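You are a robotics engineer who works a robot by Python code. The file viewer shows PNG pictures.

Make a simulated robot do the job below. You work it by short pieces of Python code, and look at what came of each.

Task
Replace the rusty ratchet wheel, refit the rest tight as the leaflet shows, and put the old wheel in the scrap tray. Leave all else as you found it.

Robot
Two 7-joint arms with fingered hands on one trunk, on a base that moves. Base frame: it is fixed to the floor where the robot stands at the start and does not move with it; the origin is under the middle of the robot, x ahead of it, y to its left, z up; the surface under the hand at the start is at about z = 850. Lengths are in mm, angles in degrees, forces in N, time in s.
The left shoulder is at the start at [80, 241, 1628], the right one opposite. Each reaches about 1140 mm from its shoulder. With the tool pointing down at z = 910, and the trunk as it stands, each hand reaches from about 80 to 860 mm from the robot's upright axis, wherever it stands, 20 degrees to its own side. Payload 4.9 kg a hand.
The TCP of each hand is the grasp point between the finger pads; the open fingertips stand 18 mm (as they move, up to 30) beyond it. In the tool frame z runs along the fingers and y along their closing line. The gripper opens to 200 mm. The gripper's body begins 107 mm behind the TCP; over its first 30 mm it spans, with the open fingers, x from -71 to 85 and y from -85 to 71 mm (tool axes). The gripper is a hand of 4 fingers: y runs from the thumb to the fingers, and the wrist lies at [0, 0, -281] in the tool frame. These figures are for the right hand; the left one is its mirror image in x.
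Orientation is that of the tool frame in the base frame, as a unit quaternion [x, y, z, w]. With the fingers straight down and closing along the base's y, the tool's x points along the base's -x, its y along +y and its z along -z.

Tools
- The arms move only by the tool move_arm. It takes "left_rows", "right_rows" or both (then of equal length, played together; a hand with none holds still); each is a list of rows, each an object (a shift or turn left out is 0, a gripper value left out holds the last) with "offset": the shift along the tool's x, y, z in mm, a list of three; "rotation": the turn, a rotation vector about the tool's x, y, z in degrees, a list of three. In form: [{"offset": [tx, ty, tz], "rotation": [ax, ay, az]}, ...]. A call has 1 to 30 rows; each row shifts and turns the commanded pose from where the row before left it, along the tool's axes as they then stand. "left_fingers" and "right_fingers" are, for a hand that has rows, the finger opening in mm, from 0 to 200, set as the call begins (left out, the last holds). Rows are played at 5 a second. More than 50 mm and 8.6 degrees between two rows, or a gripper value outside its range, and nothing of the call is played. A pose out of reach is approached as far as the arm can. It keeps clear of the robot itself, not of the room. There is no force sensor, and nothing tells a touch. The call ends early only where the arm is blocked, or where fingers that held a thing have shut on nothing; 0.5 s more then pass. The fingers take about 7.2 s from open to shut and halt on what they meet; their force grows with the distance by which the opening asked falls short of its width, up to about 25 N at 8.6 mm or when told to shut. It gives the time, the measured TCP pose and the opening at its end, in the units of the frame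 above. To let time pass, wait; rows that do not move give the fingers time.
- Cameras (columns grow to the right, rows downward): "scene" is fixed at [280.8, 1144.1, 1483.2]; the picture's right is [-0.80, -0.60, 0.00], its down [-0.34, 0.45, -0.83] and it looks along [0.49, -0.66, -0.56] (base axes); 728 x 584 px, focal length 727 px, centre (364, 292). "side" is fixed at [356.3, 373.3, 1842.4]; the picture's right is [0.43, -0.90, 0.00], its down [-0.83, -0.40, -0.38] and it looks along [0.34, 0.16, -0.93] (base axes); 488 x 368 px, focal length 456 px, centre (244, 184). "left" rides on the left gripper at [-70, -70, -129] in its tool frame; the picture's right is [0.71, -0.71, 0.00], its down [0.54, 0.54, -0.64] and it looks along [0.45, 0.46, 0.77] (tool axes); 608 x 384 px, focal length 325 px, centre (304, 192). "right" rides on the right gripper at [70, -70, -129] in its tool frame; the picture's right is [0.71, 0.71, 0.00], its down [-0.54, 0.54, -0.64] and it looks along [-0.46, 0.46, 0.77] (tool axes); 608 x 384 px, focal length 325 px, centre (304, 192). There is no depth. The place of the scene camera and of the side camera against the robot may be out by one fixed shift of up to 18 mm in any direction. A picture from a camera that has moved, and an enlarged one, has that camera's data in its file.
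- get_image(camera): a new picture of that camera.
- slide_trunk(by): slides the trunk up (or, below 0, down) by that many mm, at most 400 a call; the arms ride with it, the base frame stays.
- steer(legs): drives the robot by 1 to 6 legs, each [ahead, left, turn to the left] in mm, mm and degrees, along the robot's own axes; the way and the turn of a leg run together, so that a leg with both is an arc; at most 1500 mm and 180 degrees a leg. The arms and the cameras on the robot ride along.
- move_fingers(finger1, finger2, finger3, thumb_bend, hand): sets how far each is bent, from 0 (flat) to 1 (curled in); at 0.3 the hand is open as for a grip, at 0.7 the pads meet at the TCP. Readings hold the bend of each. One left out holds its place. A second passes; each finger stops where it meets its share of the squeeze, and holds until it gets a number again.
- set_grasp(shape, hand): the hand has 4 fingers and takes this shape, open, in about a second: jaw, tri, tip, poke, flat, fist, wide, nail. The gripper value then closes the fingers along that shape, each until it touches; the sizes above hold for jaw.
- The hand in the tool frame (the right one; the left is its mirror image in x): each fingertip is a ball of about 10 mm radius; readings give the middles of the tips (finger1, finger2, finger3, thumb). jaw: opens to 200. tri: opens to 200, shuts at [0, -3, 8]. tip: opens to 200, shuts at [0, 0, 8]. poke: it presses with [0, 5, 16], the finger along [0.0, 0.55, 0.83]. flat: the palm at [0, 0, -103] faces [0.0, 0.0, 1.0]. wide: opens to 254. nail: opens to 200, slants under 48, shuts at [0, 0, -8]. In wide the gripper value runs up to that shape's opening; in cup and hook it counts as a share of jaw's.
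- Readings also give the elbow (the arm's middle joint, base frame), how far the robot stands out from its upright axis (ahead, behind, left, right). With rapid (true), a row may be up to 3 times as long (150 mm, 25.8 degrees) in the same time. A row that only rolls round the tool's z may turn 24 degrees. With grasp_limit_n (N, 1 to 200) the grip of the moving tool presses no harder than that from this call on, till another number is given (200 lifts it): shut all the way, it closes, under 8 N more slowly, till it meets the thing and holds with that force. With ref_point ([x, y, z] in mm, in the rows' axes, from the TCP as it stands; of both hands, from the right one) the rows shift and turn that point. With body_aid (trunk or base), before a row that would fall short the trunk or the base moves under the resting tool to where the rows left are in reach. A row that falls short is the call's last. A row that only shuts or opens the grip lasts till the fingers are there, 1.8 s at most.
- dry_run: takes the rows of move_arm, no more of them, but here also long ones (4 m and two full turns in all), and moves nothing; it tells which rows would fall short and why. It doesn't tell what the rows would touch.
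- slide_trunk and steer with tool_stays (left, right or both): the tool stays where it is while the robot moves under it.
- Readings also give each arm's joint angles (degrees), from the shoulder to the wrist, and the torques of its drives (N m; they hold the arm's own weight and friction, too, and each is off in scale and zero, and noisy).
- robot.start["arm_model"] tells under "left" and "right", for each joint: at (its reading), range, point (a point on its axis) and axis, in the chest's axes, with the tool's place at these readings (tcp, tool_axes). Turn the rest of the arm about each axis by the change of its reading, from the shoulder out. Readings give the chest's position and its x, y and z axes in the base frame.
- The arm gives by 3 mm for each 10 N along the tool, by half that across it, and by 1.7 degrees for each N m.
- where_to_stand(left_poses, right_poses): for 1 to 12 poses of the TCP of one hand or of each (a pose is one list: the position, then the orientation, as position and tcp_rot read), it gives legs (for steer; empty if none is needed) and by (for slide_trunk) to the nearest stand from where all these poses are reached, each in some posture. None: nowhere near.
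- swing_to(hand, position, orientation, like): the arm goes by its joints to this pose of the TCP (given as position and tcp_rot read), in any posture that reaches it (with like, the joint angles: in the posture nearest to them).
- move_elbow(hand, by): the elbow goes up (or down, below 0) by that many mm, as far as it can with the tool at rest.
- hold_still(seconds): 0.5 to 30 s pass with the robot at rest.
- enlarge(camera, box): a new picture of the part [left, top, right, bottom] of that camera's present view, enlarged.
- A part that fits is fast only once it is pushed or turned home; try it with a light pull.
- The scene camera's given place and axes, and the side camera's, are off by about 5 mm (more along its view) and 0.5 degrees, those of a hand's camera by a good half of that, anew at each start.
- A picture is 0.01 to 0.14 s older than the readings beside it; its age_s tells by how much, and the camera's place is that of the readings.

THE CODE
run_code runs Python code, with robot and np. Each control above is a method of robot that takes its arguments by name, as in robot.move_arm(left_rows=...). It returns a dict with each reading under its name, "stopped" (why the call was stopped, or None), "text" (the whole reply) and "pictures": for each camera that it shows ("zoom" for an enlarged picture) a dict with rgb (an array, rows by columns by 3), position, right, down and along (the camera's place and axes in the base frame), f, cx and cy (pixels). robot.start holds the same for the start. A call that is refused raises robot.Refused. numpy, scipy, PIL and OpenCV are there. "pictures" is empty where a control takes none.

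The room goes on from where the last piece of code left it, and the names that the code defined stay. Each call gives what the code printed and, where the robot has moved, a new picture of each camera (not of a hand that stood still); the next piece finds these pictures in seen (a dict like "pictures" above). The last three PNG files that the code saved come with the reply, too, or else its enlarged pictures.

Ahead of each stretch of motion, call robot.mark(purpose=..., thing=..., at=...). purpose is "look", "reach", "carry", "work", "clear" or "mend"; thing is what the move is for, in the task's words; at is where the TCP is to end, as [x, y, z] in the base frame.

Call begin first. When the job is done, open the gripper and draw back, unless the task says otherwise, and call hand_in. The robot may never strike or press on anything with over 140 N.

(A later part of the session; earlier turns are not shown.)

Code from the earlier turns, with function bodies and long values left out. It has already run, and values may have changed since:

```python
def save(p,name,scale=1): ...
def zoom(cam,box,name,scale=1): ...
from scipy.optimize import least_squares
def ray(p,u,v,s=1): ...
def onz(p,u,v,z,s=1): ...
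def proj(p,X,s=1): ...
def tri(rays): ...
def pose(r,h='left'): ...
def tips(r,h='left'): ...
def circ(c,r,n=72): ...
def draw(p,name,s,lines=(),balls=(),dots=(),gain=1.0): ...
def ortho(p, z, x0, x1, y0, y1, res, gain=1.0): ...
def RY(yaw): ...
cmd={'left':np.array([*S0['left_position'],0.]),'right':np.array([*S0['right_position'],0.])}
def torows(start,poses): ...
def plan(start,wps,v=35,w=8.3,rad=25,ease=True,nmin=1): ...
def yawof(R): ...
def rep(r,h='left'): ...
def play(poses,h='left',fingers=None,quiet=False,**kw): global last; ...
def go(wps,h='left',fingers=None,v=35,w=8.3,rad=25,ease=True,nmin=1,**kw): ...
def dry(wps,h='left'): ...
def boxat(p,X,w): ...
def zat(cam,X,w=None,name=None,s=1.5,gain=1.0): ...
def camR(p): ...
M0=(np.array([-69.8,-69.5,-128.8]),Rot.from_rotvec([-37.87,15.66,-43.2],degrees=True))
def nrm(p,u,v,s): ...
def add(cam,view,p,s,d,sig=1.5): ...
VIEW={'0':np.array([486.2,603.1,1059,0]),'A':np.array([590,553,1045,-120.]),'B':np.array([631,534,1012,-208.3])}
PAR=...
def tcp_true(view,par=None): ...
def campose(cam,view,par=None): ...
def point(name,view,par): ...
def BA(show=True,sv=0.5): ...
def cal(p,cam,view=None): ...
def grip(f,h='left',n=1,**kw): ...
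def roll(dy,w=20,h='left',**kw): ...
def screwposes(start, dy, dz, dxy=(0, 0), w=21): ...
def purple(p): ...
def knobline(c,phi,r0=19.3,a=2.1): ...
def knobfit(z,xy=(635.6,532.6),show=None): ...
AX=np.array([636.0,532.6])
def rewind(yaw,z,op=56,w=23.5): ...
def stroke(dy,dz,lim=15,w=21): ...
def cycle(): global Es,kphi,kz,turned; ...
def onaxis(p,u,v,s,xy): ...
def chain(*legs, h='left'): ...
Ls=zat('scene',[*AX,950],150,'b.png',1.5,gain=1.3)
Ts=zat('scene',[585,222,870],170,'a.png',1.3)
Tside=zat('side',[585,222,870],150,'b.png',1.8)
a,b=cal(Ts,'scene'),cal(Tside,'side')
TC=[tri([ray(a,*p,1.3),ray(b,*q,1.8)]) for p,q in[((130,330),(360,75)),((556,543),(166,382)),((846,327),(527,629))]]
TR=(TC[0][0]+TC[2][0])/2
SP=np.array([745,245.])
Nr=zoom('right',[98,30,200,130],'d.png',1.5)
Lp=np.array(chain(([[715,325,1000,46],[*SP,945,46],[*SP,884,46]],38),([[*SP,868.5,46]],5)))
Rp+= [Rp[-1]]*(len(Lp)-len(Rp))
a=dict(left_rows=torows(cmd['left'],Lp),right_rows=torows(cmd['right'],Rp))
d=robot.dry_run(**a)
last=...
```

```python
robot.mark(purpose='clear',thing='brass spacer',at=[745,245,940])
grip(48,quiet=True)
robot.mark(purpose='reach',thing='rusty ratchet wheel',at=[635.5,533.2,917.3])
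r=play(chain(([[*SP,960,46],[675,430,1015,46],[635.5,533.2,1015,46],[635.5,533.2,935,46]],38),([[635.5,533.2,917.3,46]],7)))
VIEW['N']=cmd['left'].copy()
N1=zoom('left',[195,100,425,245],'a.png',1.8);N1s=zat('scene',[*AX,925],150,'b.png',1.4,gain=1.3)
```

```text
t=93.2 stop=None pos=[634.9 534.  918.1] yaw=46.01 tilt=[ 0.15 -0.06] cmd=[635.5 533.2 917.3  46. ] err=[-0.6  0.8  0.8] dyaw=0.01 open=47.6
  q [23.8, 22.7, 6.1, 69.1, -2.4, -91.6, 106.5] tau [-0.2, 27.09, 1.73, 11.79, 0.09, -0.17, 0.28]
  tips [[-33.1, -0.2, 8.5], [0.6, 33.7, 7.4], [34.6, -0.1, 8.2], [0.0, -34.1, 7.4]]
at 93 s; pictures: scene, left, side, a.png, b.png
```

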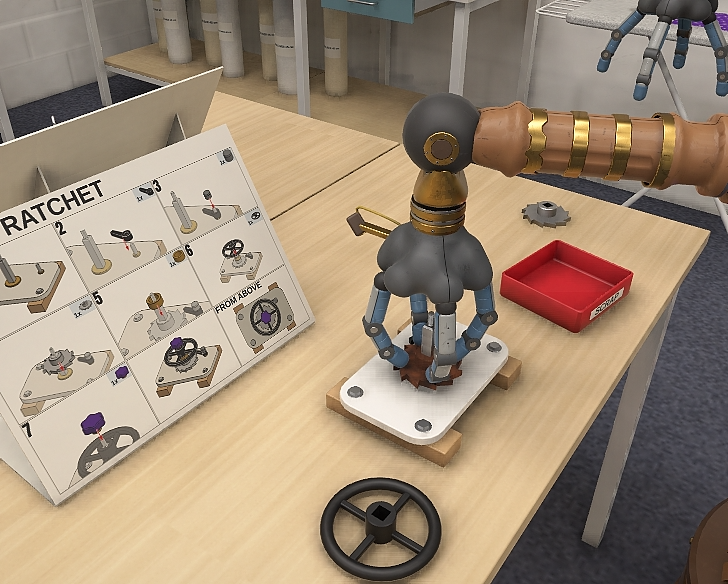

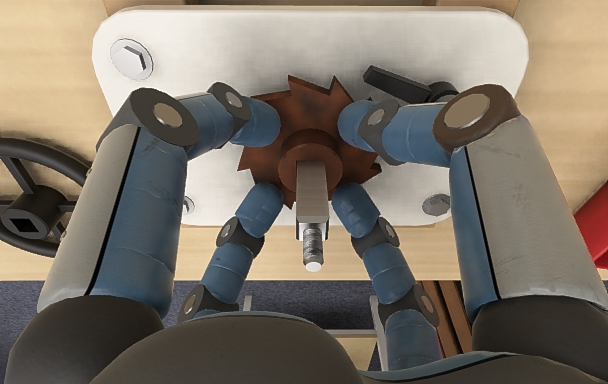

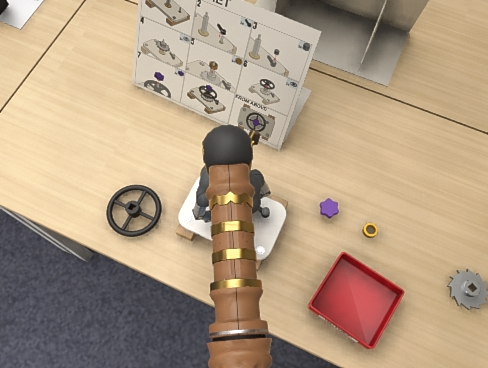

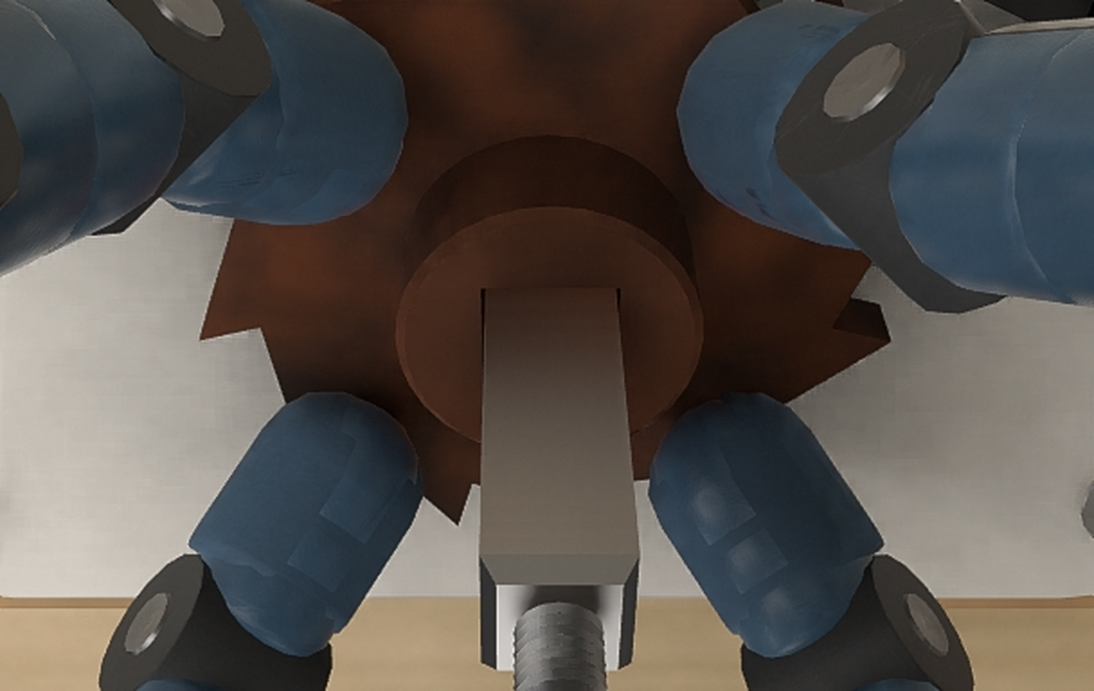

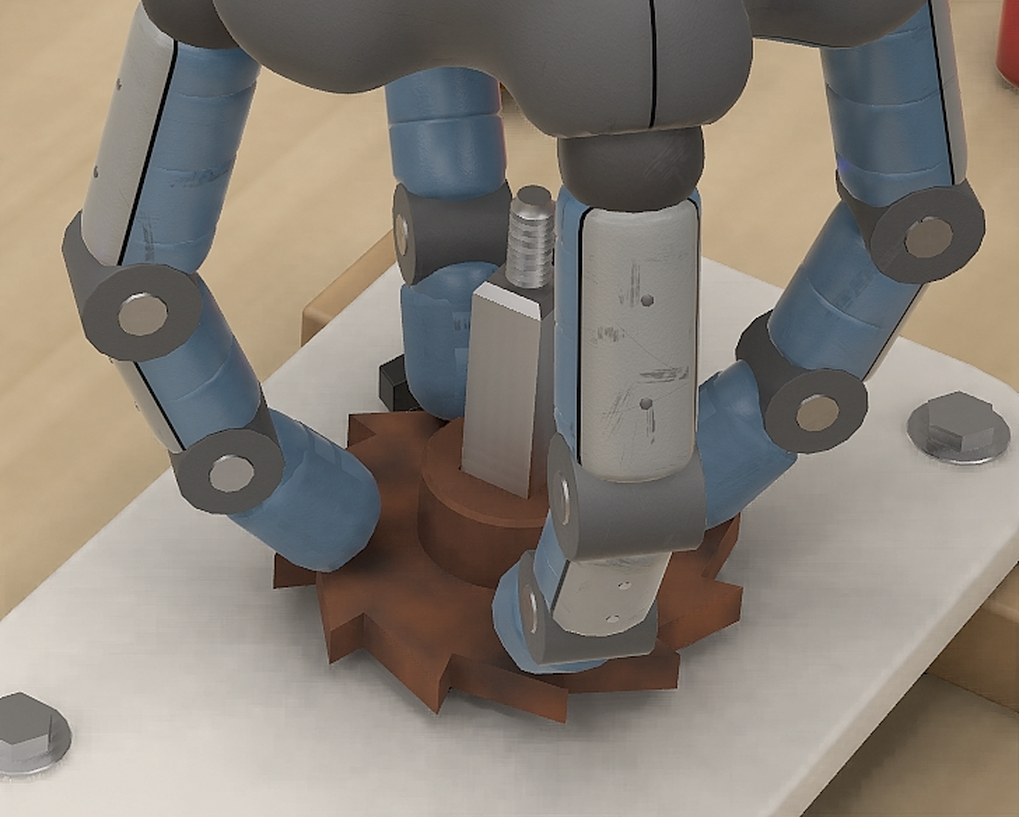

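```python
cN=cal(N1,'left','N');Q=np.array([onz(cN,*q,953,1.8) for q in[(479,554),(639,555),(633,665),(481,662)]]);print(Q,Q.mean(0))
r=play([[635.5,532.6,917.3,46]]*2,fingers=0,grasp_limit_n=18)
if last['left_opening']>38: r=grip(0)
robot.mark(purpose='carry',thing='rusty ratchet wheel',at=[584.5,223,881])
r=go([[635.5,532.6,1014,46]],v=12)
VIEW['O']=cmd['left'].copy()
O1=zoom('left',[195,70,425,215],'a.png',1.5);Os=zat('scene',[*AX,945],150,'b.png',1.4,gain=1.3)
```

```text
[[640.9  539.23 953.  ]
 [641.06 525.24 953.  ]
 [626.82 524.79 953.  ]
 [626.96 538.98 953.  ]] [633.94 532.06 953.  ]
t=94.5 stop=None pos=[634.2 532.8 916.6] yaw=46.01 tilt=[ 0.15 -0.06] cmd=[635.5 532.6 917.3  46. ] err=[-1.3  0.2 -0.7] dyaw=0.01 open=30.3
  q [23.8, 22.5, 6.1, 69.3, -2.3, -91.6, 106.5] tau [0.13, 28.02, 1.42, 12.12, 0.0, -0.14, 0.17]
  tips [[-23.6, -0.5, 7.5], [0.3, 22.9, 7.2], [23.8, 0.6, 7.9], [0.4, -24.2, 8.5]]
t=96.8 stop=None pos=[ 633.5  534.3 1014.3] yaw=46.01 tilt=[ 0.15 -0.06] cmd=[ 635.5  532.6 1014.    46. ] err=[-2.   1.7  0.3] dyaw=0.01 open=30.3
  q [23.1, 22.9, 6.7, 82.3, -2.7, -104.8, 106.0] tau [0.0, 29.39, 1.33, 12.87, -0.08, -0.33, 0.16]
  tips [[-23.6, -0.5, 7.5], [0.3, 22.9, 7.2], [23.8, 0.6, 7.9], [0.4, -24.2, 8.5]]
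at 97 s; pictures: scene, left, side, a.png, b.png
```

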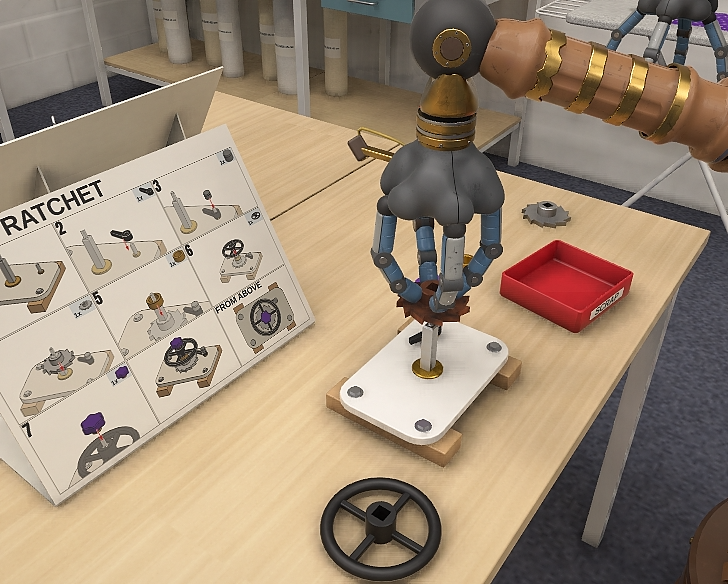

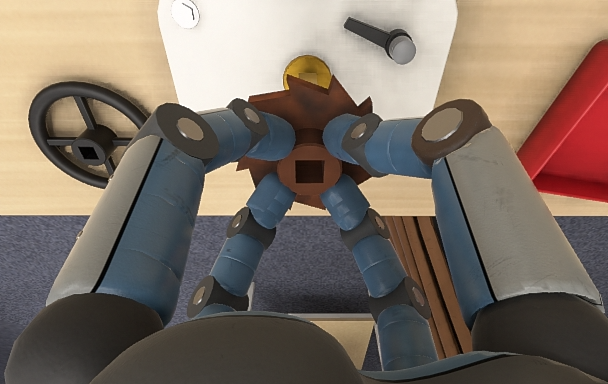

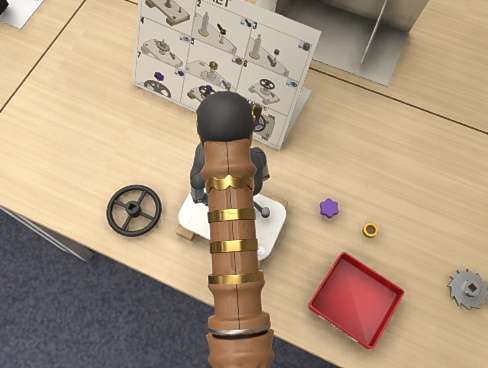

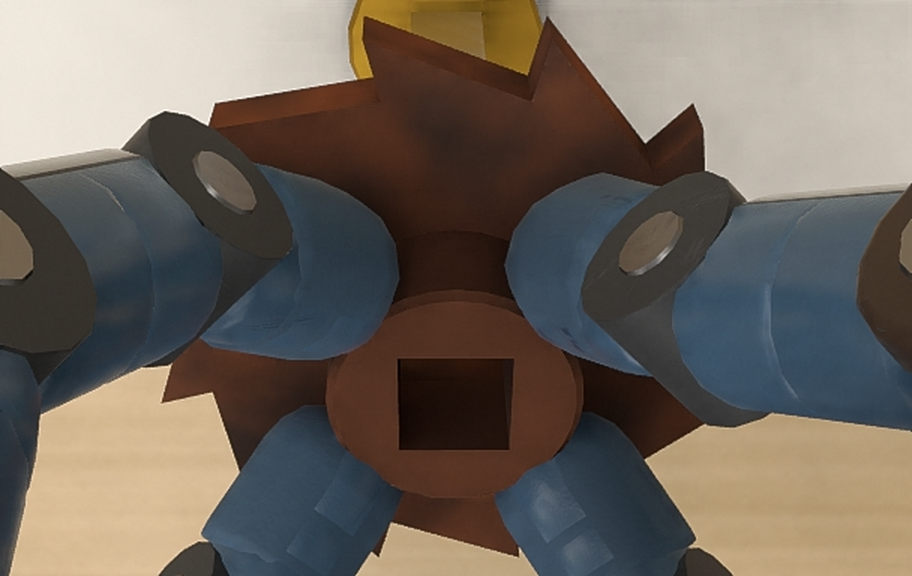

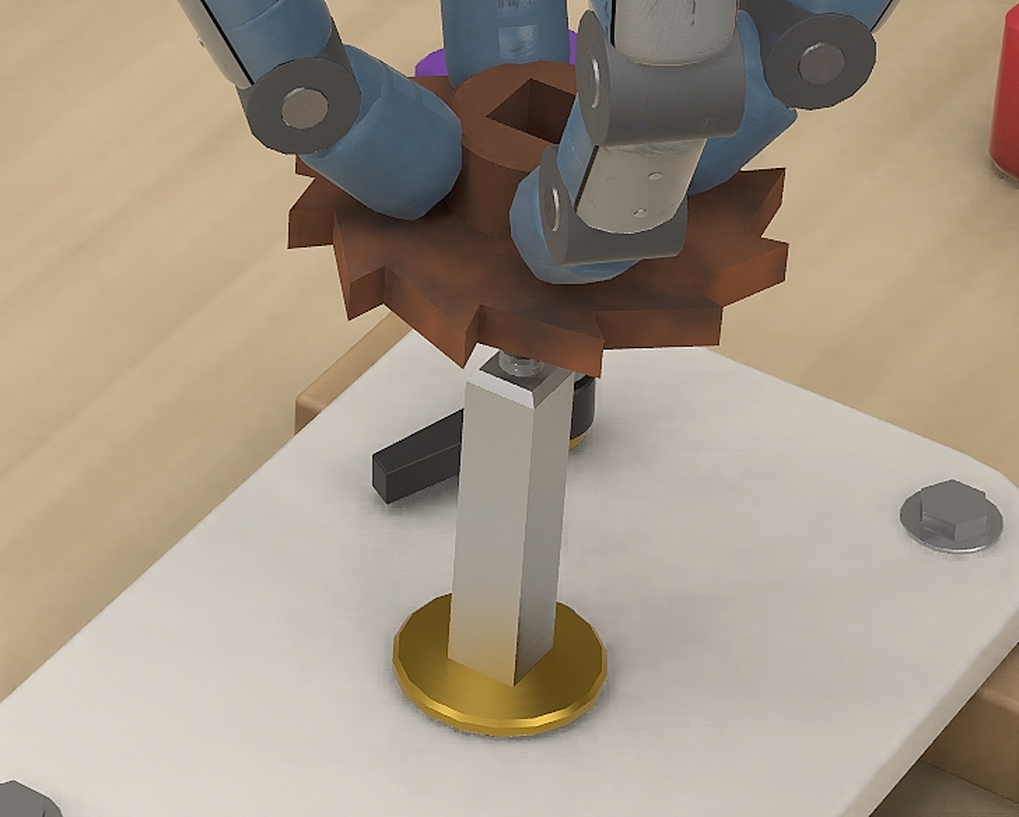

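```python
a=cal(Ts,'scene');fl=onaxis(a,415,253,1.3,(635,146.5));print('floor',fl)
cO=cal(Os,'scene');print('collar top',onaxis(cO,514,685,1.4,(628.5,539.7)))
Nside=zat('side',[717,6,865],name='a.png',s=2)
Ns=zat('scene',[717,6,865],name='b.png',s=1.5)
zt=float(np.clip(fl[2],852,855))+28
r=play(chain(([[615,410,1010,42],[584.5,223,965,36],[584.5,223,897,36]],38),([[584.5,223,zt,36]],5)))
Ps=zat('scene',[585,222,880],170,'c.png',1.3)
```

```text
floor [634.9  146.46 855.8 ]
collar top [628.23 539.55 890.53]
t=100.3 stop=None pos=[583.2 223.4 882.9] yaw=36.11 tilt=[0. 0.] cmd=[584.5 223.  883.   36. ] err=[-1.3  0.4 -0.1] dyaw=0.11 open=30.0
  q [0.6, 5.5, -3.0, 87.5, 0.2, -92.7, 128.4] tau [-0.61, 20.59, 1.55, 14.0, 0.0, -0.15, 0.3]
  tips [[-22.9, -0.8, 8.3], [1.2, 23.2, 8.7], [23.8, 0.6, 7.9], [0.4, -24.2, 8.5]]
at 100 s; pictures: scene, left, side, a.png, b.png, c.png
```

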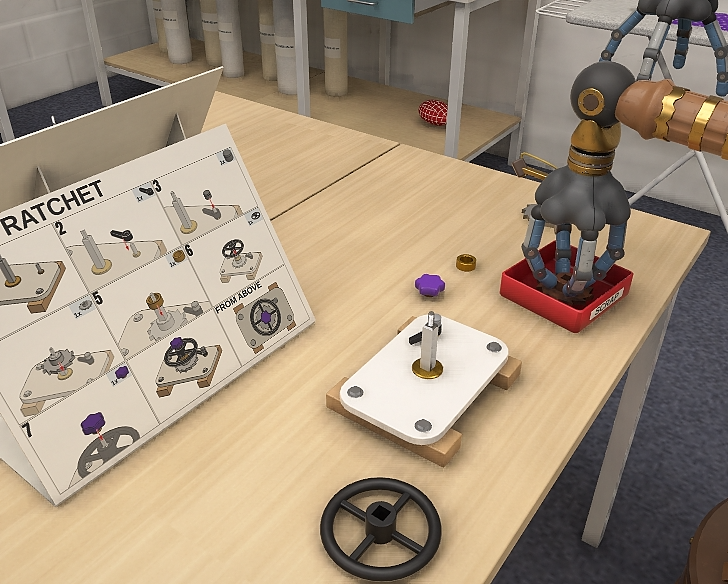

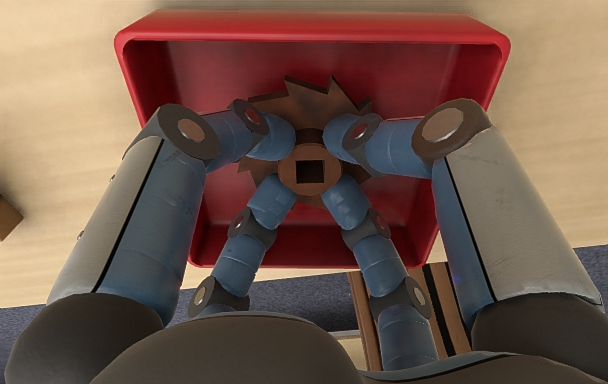

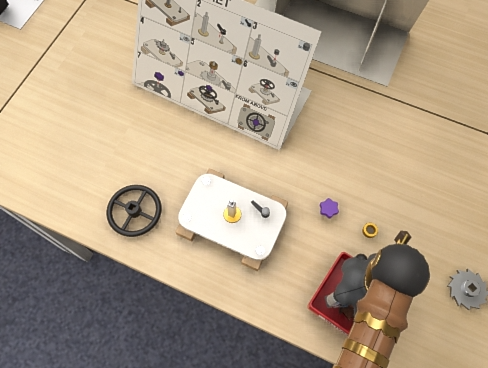

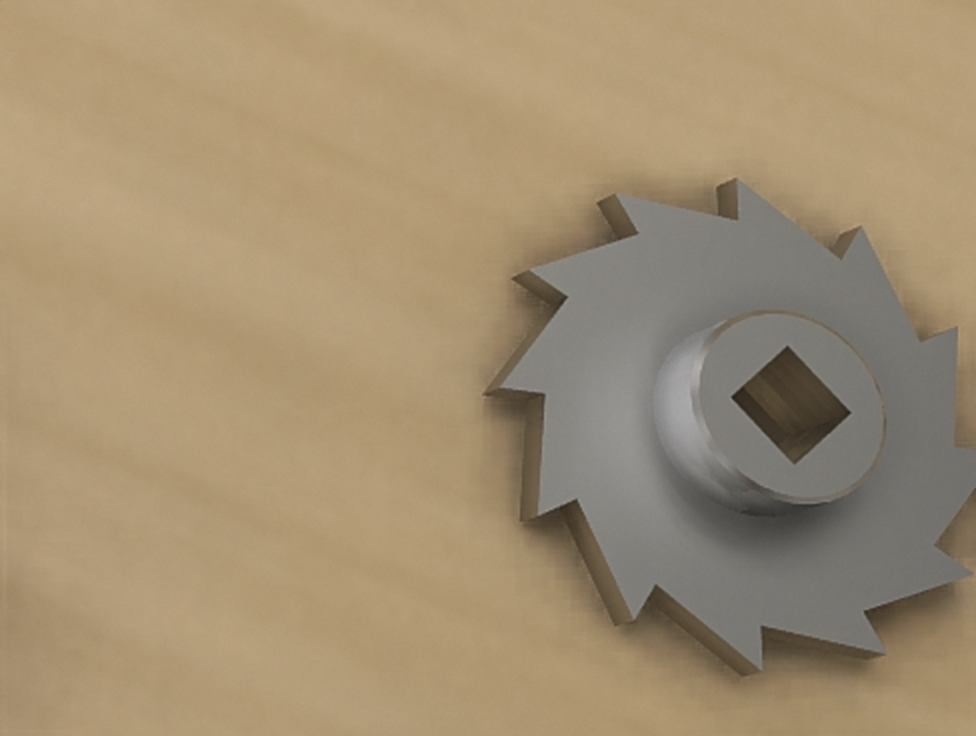

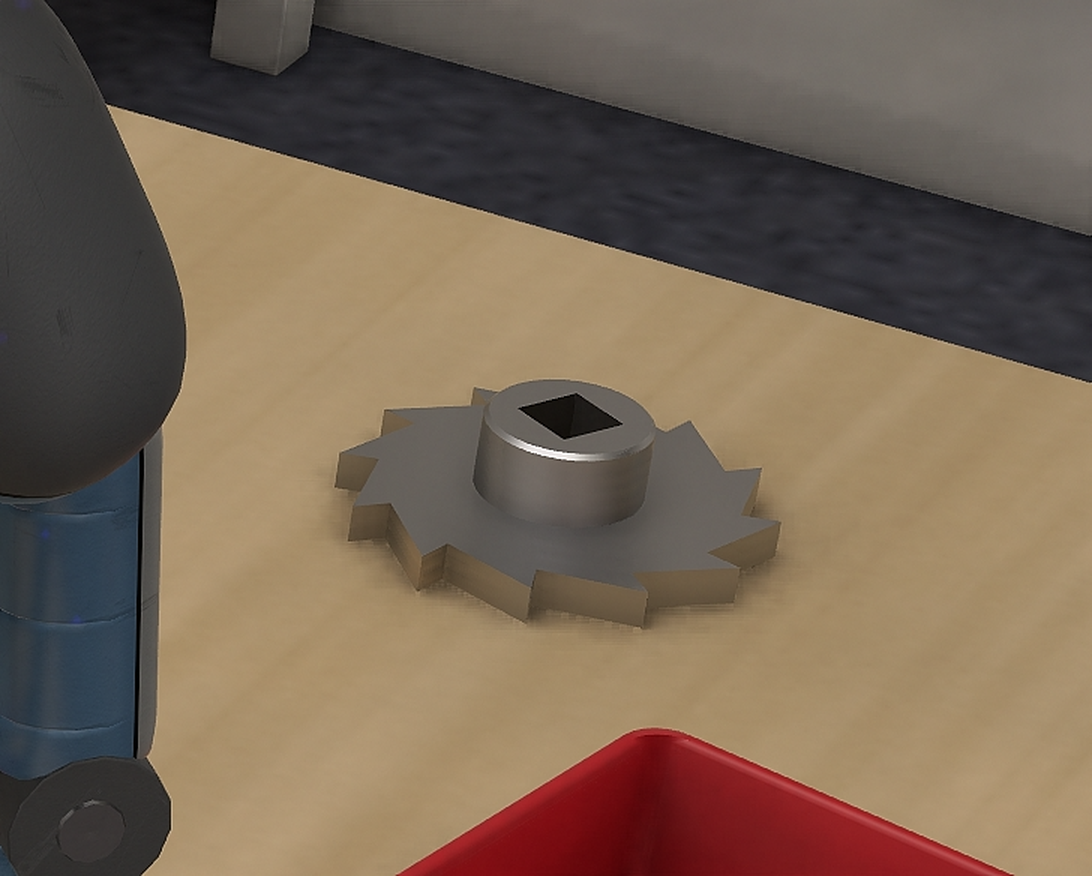

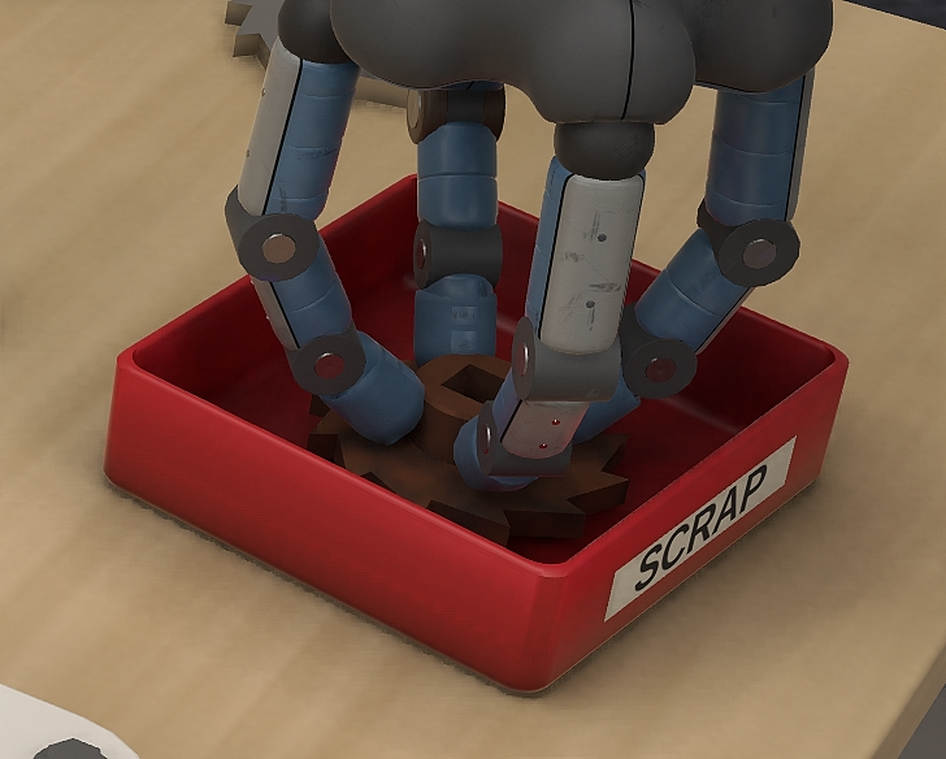

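```python
def sq(Q):
    Q=np.array(Q);c=Q.mean(0);z=((Q[:,0]-c[0])+1j*(Q[:,1]-c[1]));return c,(np.degrees(np.angle((z**4).sum()))/4)%90-45,np.abs(z).mean()*2**.5
a,b=cal(Ns,'scene'),cal(Nside,'side')
qa=[(518,409),(576,393),(622,424),(565,439)];qb=[(787,346),(851,412),(794,464),(731,397)]
print([tri([ray(a,*p,1.5),ray(b,*q,2)]) for p,q in zip(qa,qb)])
print(sq([onz(a,*p,873.5,1.5) for p in qa]),sq([onz(b,*p,873.5,2) for p in qb]),sq([onz(Nr,*p,873.5,1.5) for p in[(366,329),(441,303),(492,382),(420,407)]]))
```

```text
[(array([723.98,  12.98, 872.5 ]), [1.09, 1.09]), (array([717.52,  -0.19, 872.65]), [1.08, 1.08]), (array([704.39,   6.47, 872.58]), [0.97, 0.97]), (array([710.76,  19.63, 872.8 ]), [1.11, 1.11])]
(array([712.36,  11.63, 873.5 ]), np.float64(-26.018126716476406), np.float64(14.530278992073788)) (array([714.94,  10.17, 873.5 ]), np.float64(-26.464190369695803), np.float64(14.700214656610301)) (array([714.92,   7.09, 873.5 ]), np.float64(-26.811617237850545), np.float64(14.760366252367593))
at 100 s; pictures: none, as the robot has not moved
```

```python
NW=np.array([714.3,9.3]);ny=18.6
dry([[584.5,223,950,36],[*NW,950,ny],[*NW,877,ny]])
play([[584.5,223,881,36]],quiet=True)
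robot.mark(purpose='clear',thing='rusty ratchet wheel',at=[584.5,223,945])
grip(50,quiet=True)
robot.mark(purpose='reach',thing='new ratchet wheel',at=[714.3,9.3,877.3])
r=play(chain(([[584.5,223,960,36],[*NW,960,ny],[*NW,900,ny]],38)))
VIEW['Q']=cmd['left'].copy()
Q1=zoom('left',[215,70,405,190],'a.png',1.7)
```

```text
every row is in reach
left fingertips at the last pose, as now bent (base frame): [[735.0, 16.0, 869.0], [705.0, 31.0, 869.0], [690.0, 1.0, 869.0], [720.0, -14.0, 869.0]]
t=106.1 stop=None pos=[713.6   5.  899.6] yaw=18.76 tilt=[ 0.02 -0.11] cmd=[714.3   9.3 900.   18.6] err=[-0.7 -4.3 -0.4] dyaw=0.16 open=50.5
  q [-14.0, 31.0, -12.4, 53.9, 6.3, -84.2, 132.6] tau [-0.27, 31.95, 2.77, 12.51, 0.0, -0.37, 0.22]
  tips [[-34.3, 0.0, 7.9], [0.9, 34.4, 8.1], [34.6, 0.1, 8.0], [0.2, -33.8, 8.0]]
at 106 s; pictures: scene, left, side, a.png
```

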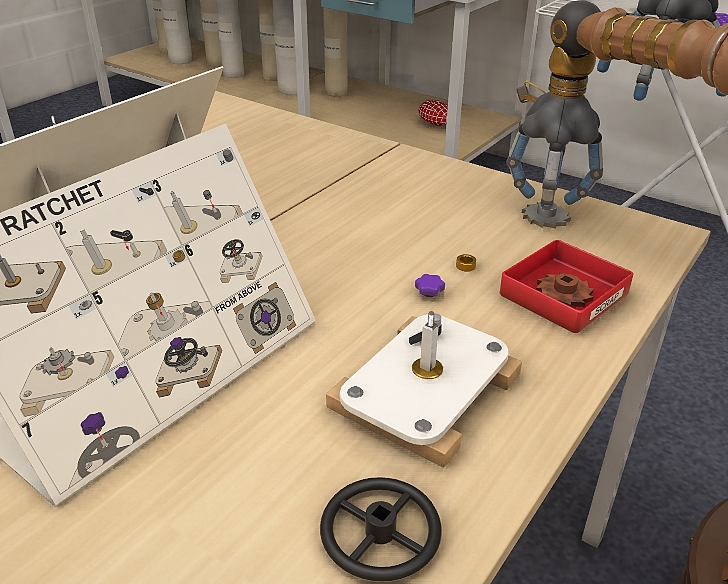

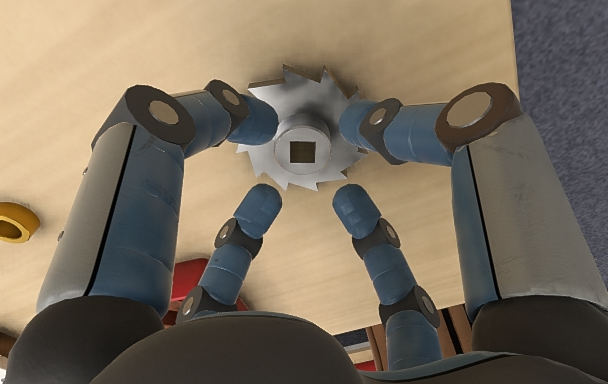

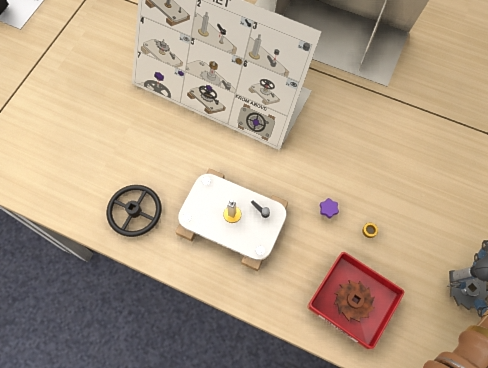

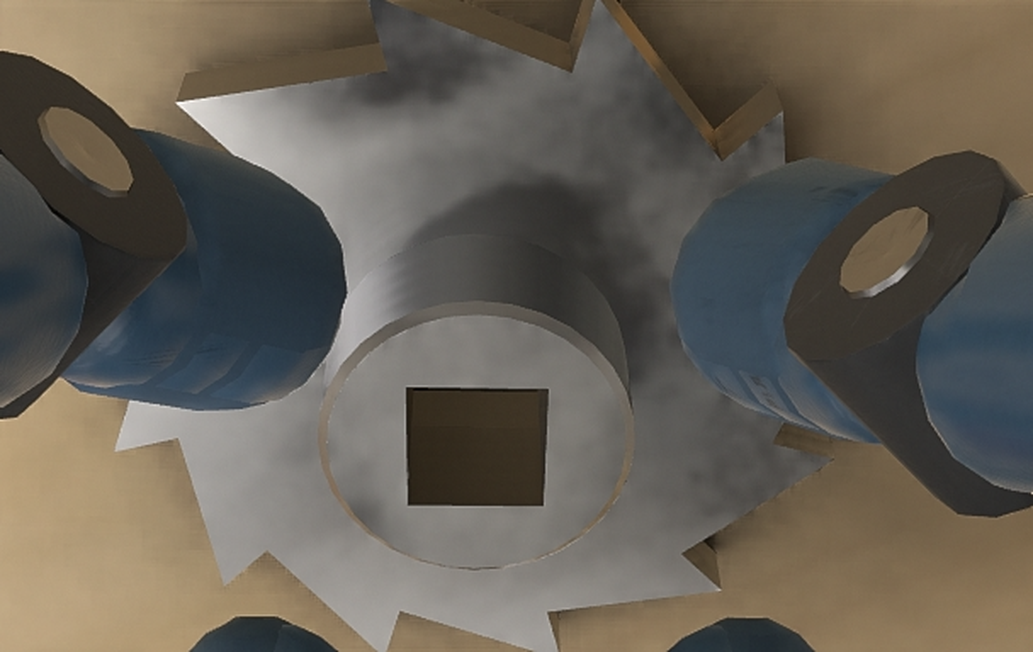

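```python
cQ=cal(Q1,'left','Q')
for z in(872.5,873.5,874.5):
    print(z,sq([onz(cQ,*p,z,1.7) for p in[(406,387),(549,389),(543,506),(408,505)]]))
    T=np.array([onz(cQ,*p,z-16,1.7) for p in[(177,102),(114,451),(224,585),(721,590),(833,460),(782,112)]])
    s=least_squares(lambda x:np.linalg.norm(T[:,:2]-x[:2],axis=1)-x[2],[714,9,43]);print('   teeth',s.x)
cN=cal(N1,'left','N');T=np.array([onz(cN,*p,897.8,1.8) for p in[(200,340),(458,525),(891,341),(871,264)]])
s=least_squares(lambda x:np.linalg.norm(T[:,:2]-x[:2],axis=1)-x[2],[635,532,43]);print('old teeth',s.x,s.fun)
cO1=cal(O1,'left','O');print('old in hand',sq([onz(cO1,*p,1010.5,1.5) for p in[(398,359),(514,359),(509,449),(399,450)]]))
print(last['robot x, y, heading'],last['chest position'],Q1['position']-RY(ny).apply(M0[0])-cmd['left'][:3])
```

```text
872.5 (array([712.33,  13.83, 872.5 ]), np.float64(-27.065060734087357), np.float64(14.894185628342926))
   teeth [712.5   13.9   44.03]
873.5 (array([712.91,  13.54, 873.5 ]), np.float64(-27.06506073408745), np.float64(14.80147262461024))
   teeth [713.02  13.64  43.78]
874.5 (array([713.48,  13.25, 874.5 ]), np.float64(-27.065060734087375), np.float64(14.708759620877569))
   teeth [713.54  13.38  43.53]
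old teeth [632.52 533.27  41.5 ] [ 0.47 -0.78  2.6  -2.29]
old in hand (array([ 635.07,  532.  , 1010.5 ]), np.float64(1.1573680079889144), np.float64(14.752918955767857))
[1.9, 1.0, 0.2] [6.2, -2.2, 1628.9] [-2.12 -2.19 -0.2 ]
at 106 s; pictures: none, as the robot has not moved
```

```python
NW=np.array([713.2,13.4]);ny=17.9
robot.mark(purpose='reach',thing='new ratchet wheel',at=[713.2,13.4,877.5])
go([[*NW,890,ny],[*NW,877.5,ny]],v=9,rad=5,quiet=True)
r=grip(0,grasp_limit_n=18)
R1=zoom('left',[195,70,425,215],'c.png',1.5)
if 24<r['left_opening']<38:
    robot.mark(purpose='carry',thing='new ratchet wheel',at=[635.5,532.6,917.5])
    r=play(chain(([[*NW,965,ny],[660,380,1020,42],[635.5,532.6,1022,46],[635.5,532.6,1006,46]],38)))
    VIEW['S']=cmd['left'].copy()
    S1=zoom('left',[195,70,425,215],'a.png',1.5);Ss=zat('scene',[*AX,945],150,'b.png',1.4,gain=1.3)
```

```text
t=109.5 stop=None pos=[712.9  11.5 878. ] yaw=18.19 tilt=[ 0.02 -0.11] cmd=[713.2  13.4 877.5  17.9] err=[-0.3 -1.9  0.5] dyaw=0.29 open=30.7
  q [-14.0, 31.5, -12.2, 49.8, 6.4, -80.6, 131.5] tau [-0.44, 32.2, 2.46, 11.73, -0.13, 0.08, 0.2]
  tips [[-23.3, 1.5, 7.8], [0.2, 22.1, 7.8], [24.8, 1.4, 7.8], [0.5, -24.8, 7.6]]
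t=114.1 stop=None pos=[ 633.3  534.3 1007.2] yaw=45.80 tilt=[ 0.04 -0.11] cmd=[ 635.5  532.6 1006.    46. ] err=[-2.2  1.7  1.2] dyaw=-0.20 open=30.5
  q [24.9, 22.7, 4.2, 81.1, -1.8, -103.6, 106.5] tau [-0.42, 29.84, 1.09, 13.71, -0.04, -0.33, 0.2]
  tips [[-23.3, 1.5, 7.8], [0.2, 22.1, 7.8], [23.1, 1.1, 8.0], [-0.4, -25.0, 6.7]]
at 114 s; pictures: scene, left, side, c.png, a.png, b.png
```

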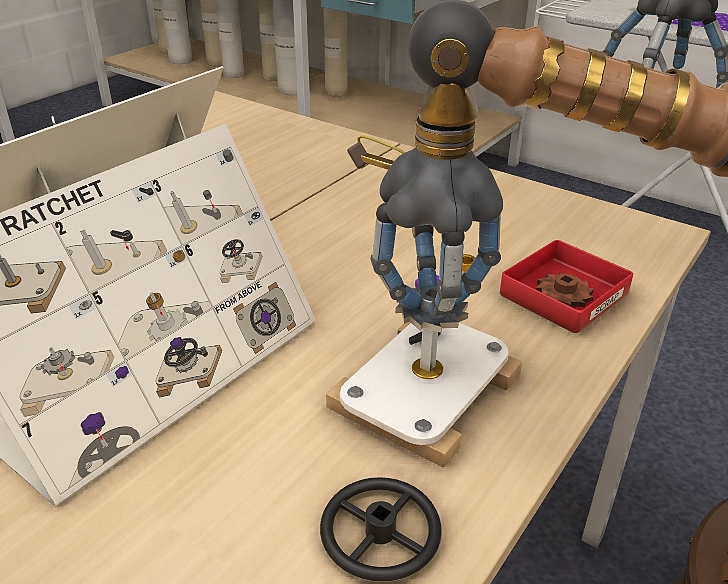

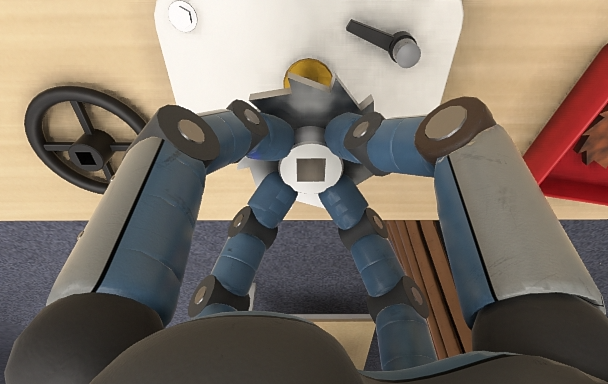

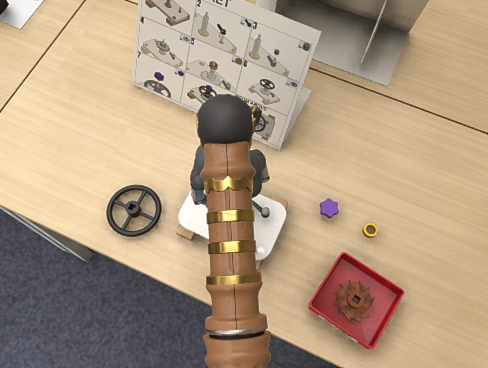

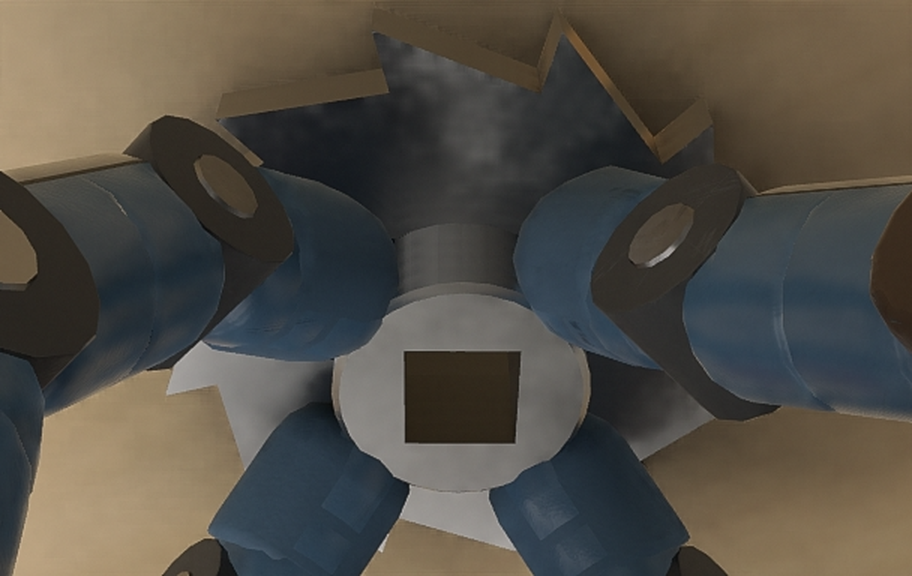

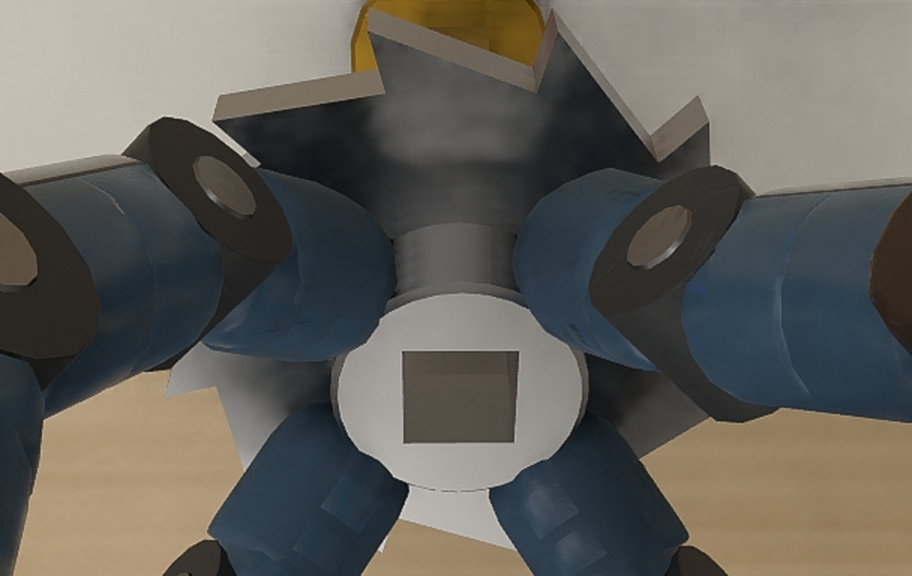

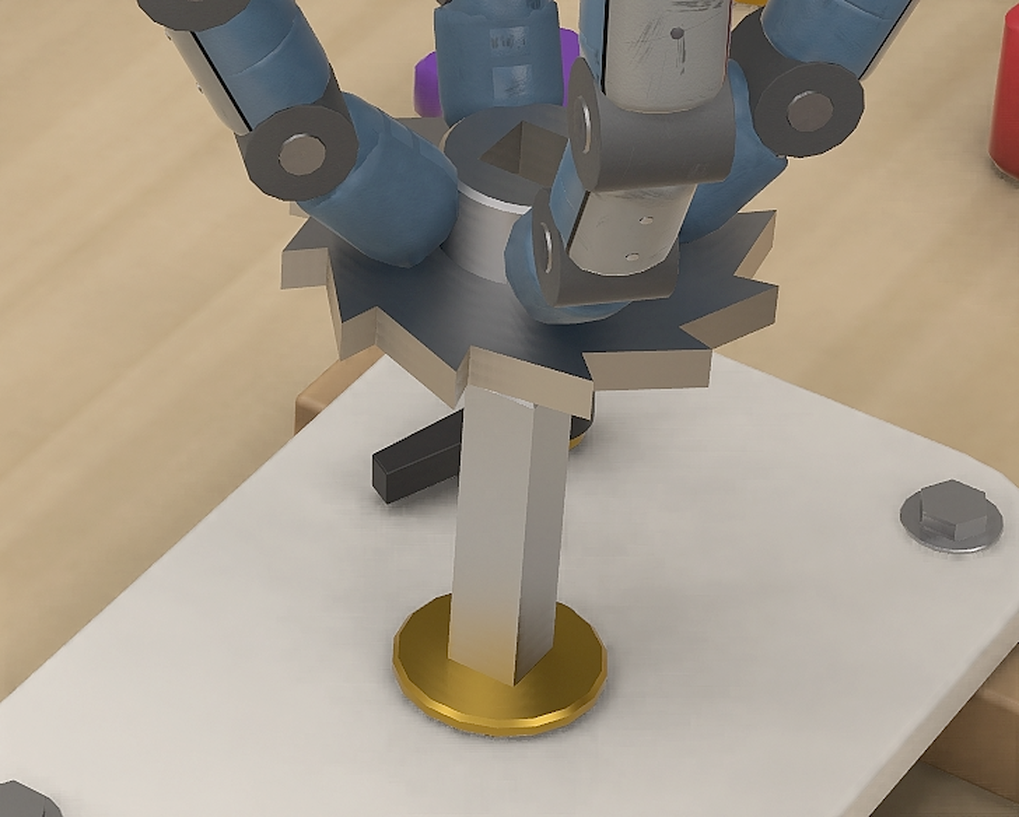

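```python
S3=zoom('left',[140,0,460,202],'a.png',2)
def toothfit(p,s,pts,z):
    T=np.array([onz(cal(p,'scene'),*q,z,s) for q in pts]);n=len(T)
    def res(x):
        a=np.radians(x[2]+30*np.arange(n));return (T[:,:2]-x[:2]-x[3]*np.stack([np.cos(a),np.sin(a)],1)).ravel()
    f=least_squares(res,[635,532,45,43.6]);return f.x,round(float(f.fun.std()),2)
print('seated old',toothfit(Ls,1.5,[(286,754),(346,835),(461,885),(599,897),(718,861),(785,789)],890.2))
print('lifted old',toothfit(Os,1.4,[(288,248),(347,319),(463,368),(600,377),(719,345),(785,280)],890.2+96.7))
for z in (978,979):print('new',z,toothfit(Ss,1.4,[(281,289),(340,361),(454,409),(590,419),(709,387),(775,322)],z))
print('in hand',sq([onz(cal(S1,'left','S'),*p,1002.5,1.5) for p in[(402,351),(519,351),(513,442),(404,443)]]))
```

```text
seated old (array([635.37, 532.72,  45.9 ,  43.69]), 0.28)
lifted old (array([634.48, 532.27,  45.67,  43.89]), 0.13)
new 978 (array([635.26, 532.73,  45.53,  43.84]), 0.14)
new 979 (array([634.57, 533.93,  45.53,  43.76]), 0.13)
in hand (array([ 636.29,  531.45, 1002.5 ]), np.float64(1.2267064754148578), np.float64(14.730580516919652))
at 114 s; pictures: a.png
```

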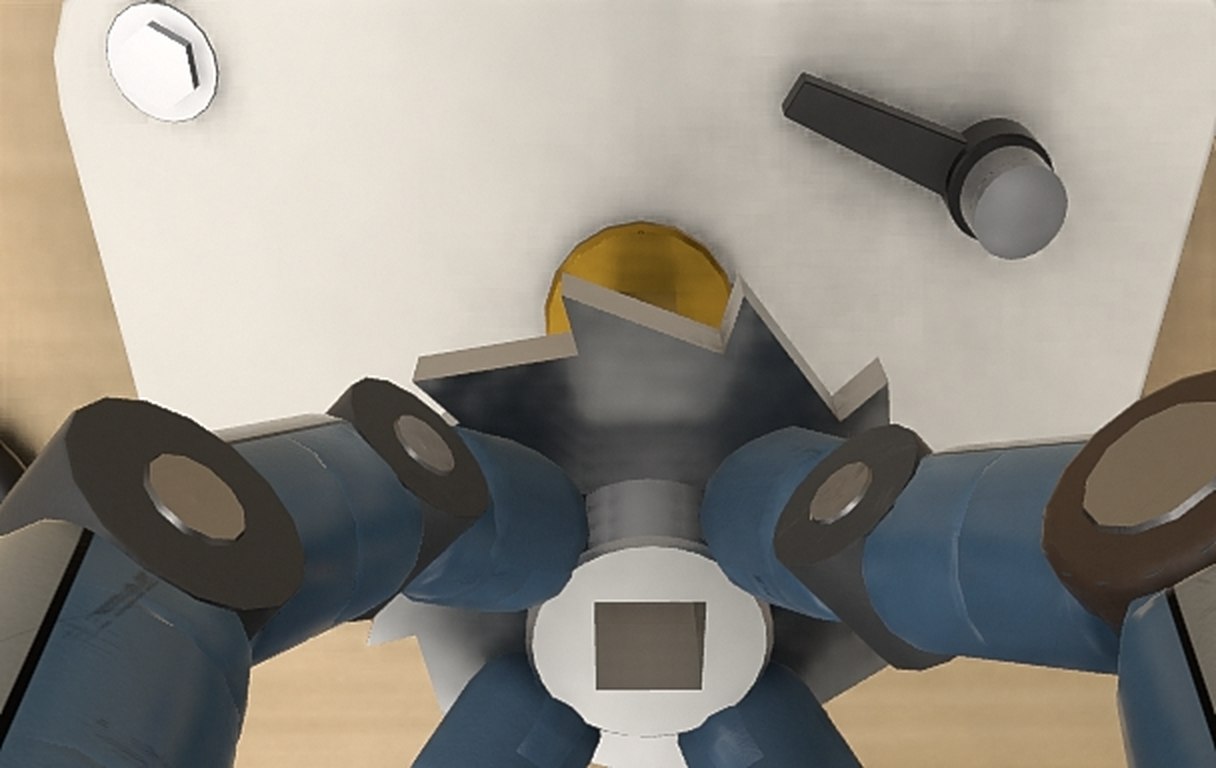

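```python
r=go([[635.7,532.4,984.5,46.2]],v=8)
VIEW['T']=cmd['left'].copy()
T1=zoom('left',[260,140,362,204],'a.png',1.6);Ts2=zat('scene',[*AX,945],150,'b.png',1.4,gain=1.3)
```

```text
t=115.5 stop=None pos=[634.7 531.8 982.8] yaw=46.16 tilt=[ 0.26 -0.02] cmd=[635.7 532.4 984.5  46.2] err=[-1.  -0.6 -1.7] dyaw=-0.04 open=30.5
  q [24.6, 22.6, 4.5, 78.3, -1.9, -100.8, 107.1] tau [0.19, 30.74, 1.65, 13.48, -0.03, -0.27, 0.2]
  tips [[-23.3, 1.5, 7.8], [0.2, 22.1, 7.8], [23.1, 1.1, 8.0], [-0.4, -25.0, 6.7]]
at 116 s; pictures: scene, left, side, a.png, b.png
```

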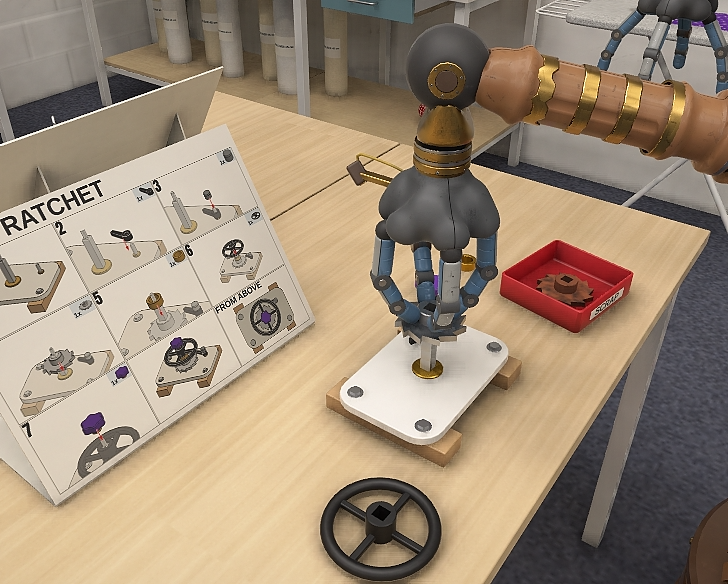

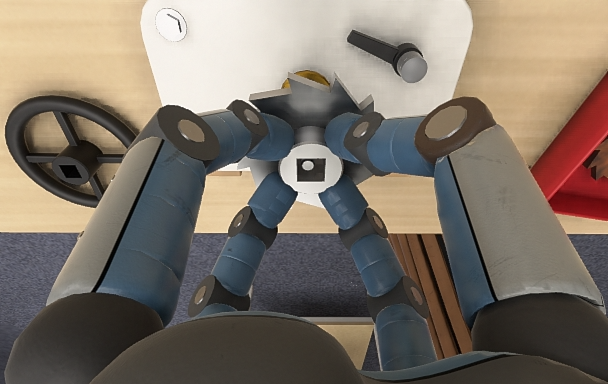

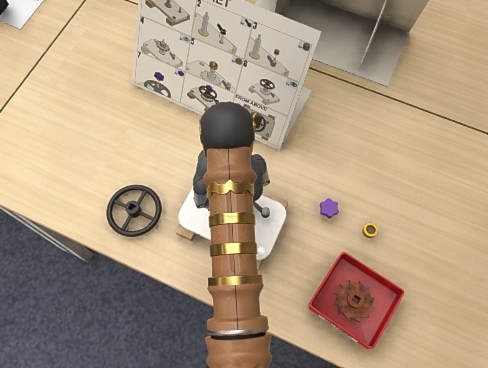

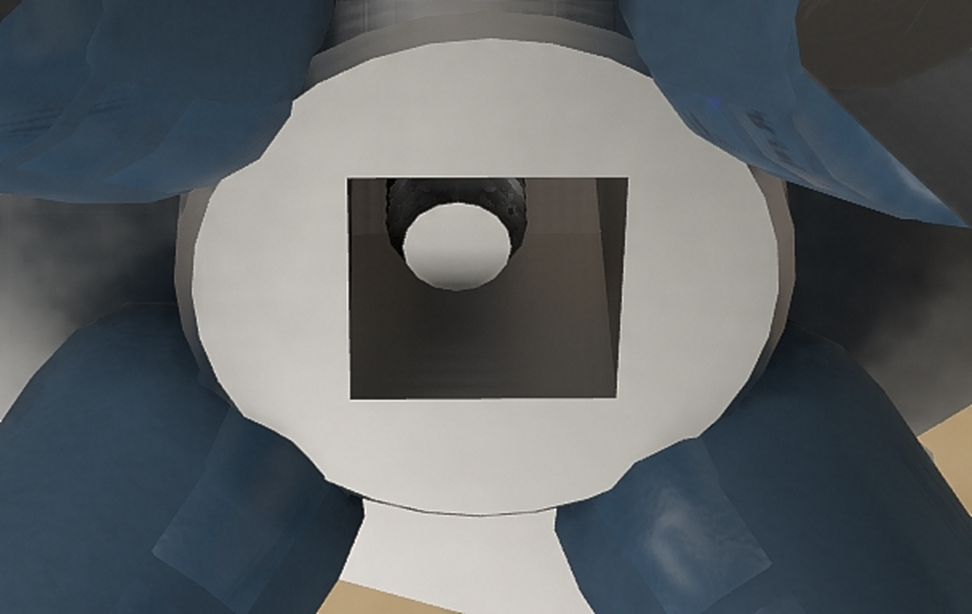

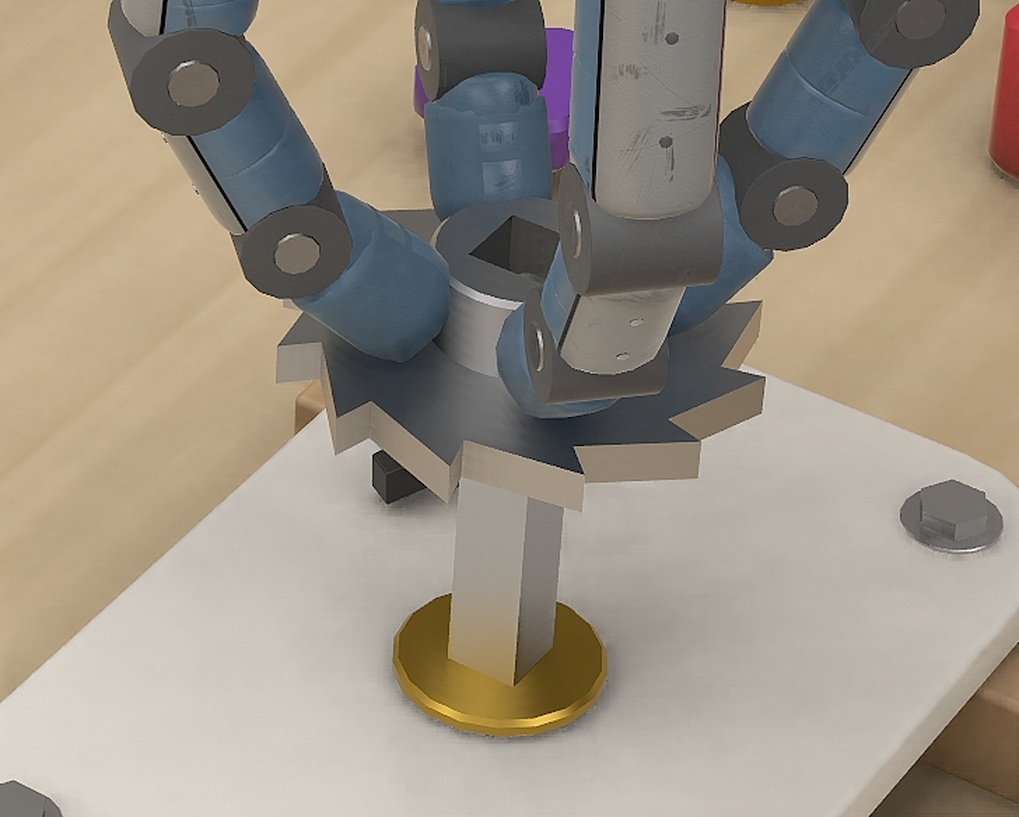

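```python
cT=cal(T1,'left','T');ST=PAR['stud']
hc,ha,hs=sq([onz(cT,*p,981,1.6) for p in[(347,178),(629,178),(616,397),(351,399)]]);print(hc,ha,hs)
for zb in(956,957,958,959):
    dz=zb+23.8-ST[2];st=onz(cT,457,246,981-dz,1.6)
    print(zb,'hand: wheel-stud',(hc-st)[:2],' scene:',toothfit(Ts2,1.4,[(276,383),(334,455),(447,503),(580,512),(698,479),(762,413)],zb)[0][:3]-[635.37,532.72,45.9])
```

```text
[636.45 531.24 981.  ] 1.4321040066157025 14.780156149772056
956 hand: wheel-stud [ 1.04 -1.47]  scene: [ 1.64 -1.87  0.18]
957 hand: wheel-stud [ 1.74 -1.43]  scene: [ 0.98 -0.72  0.18]
958 hand: wheel-stud [ 2.44 -1.4 ]  scene: [0.32 0.44 0.18]
959 hand: wheel-stud [ 3.14 -1.37]  scene: [-0.35  1.59  0.18]
at 116 s; pictures: none, as the robot has not moved
```

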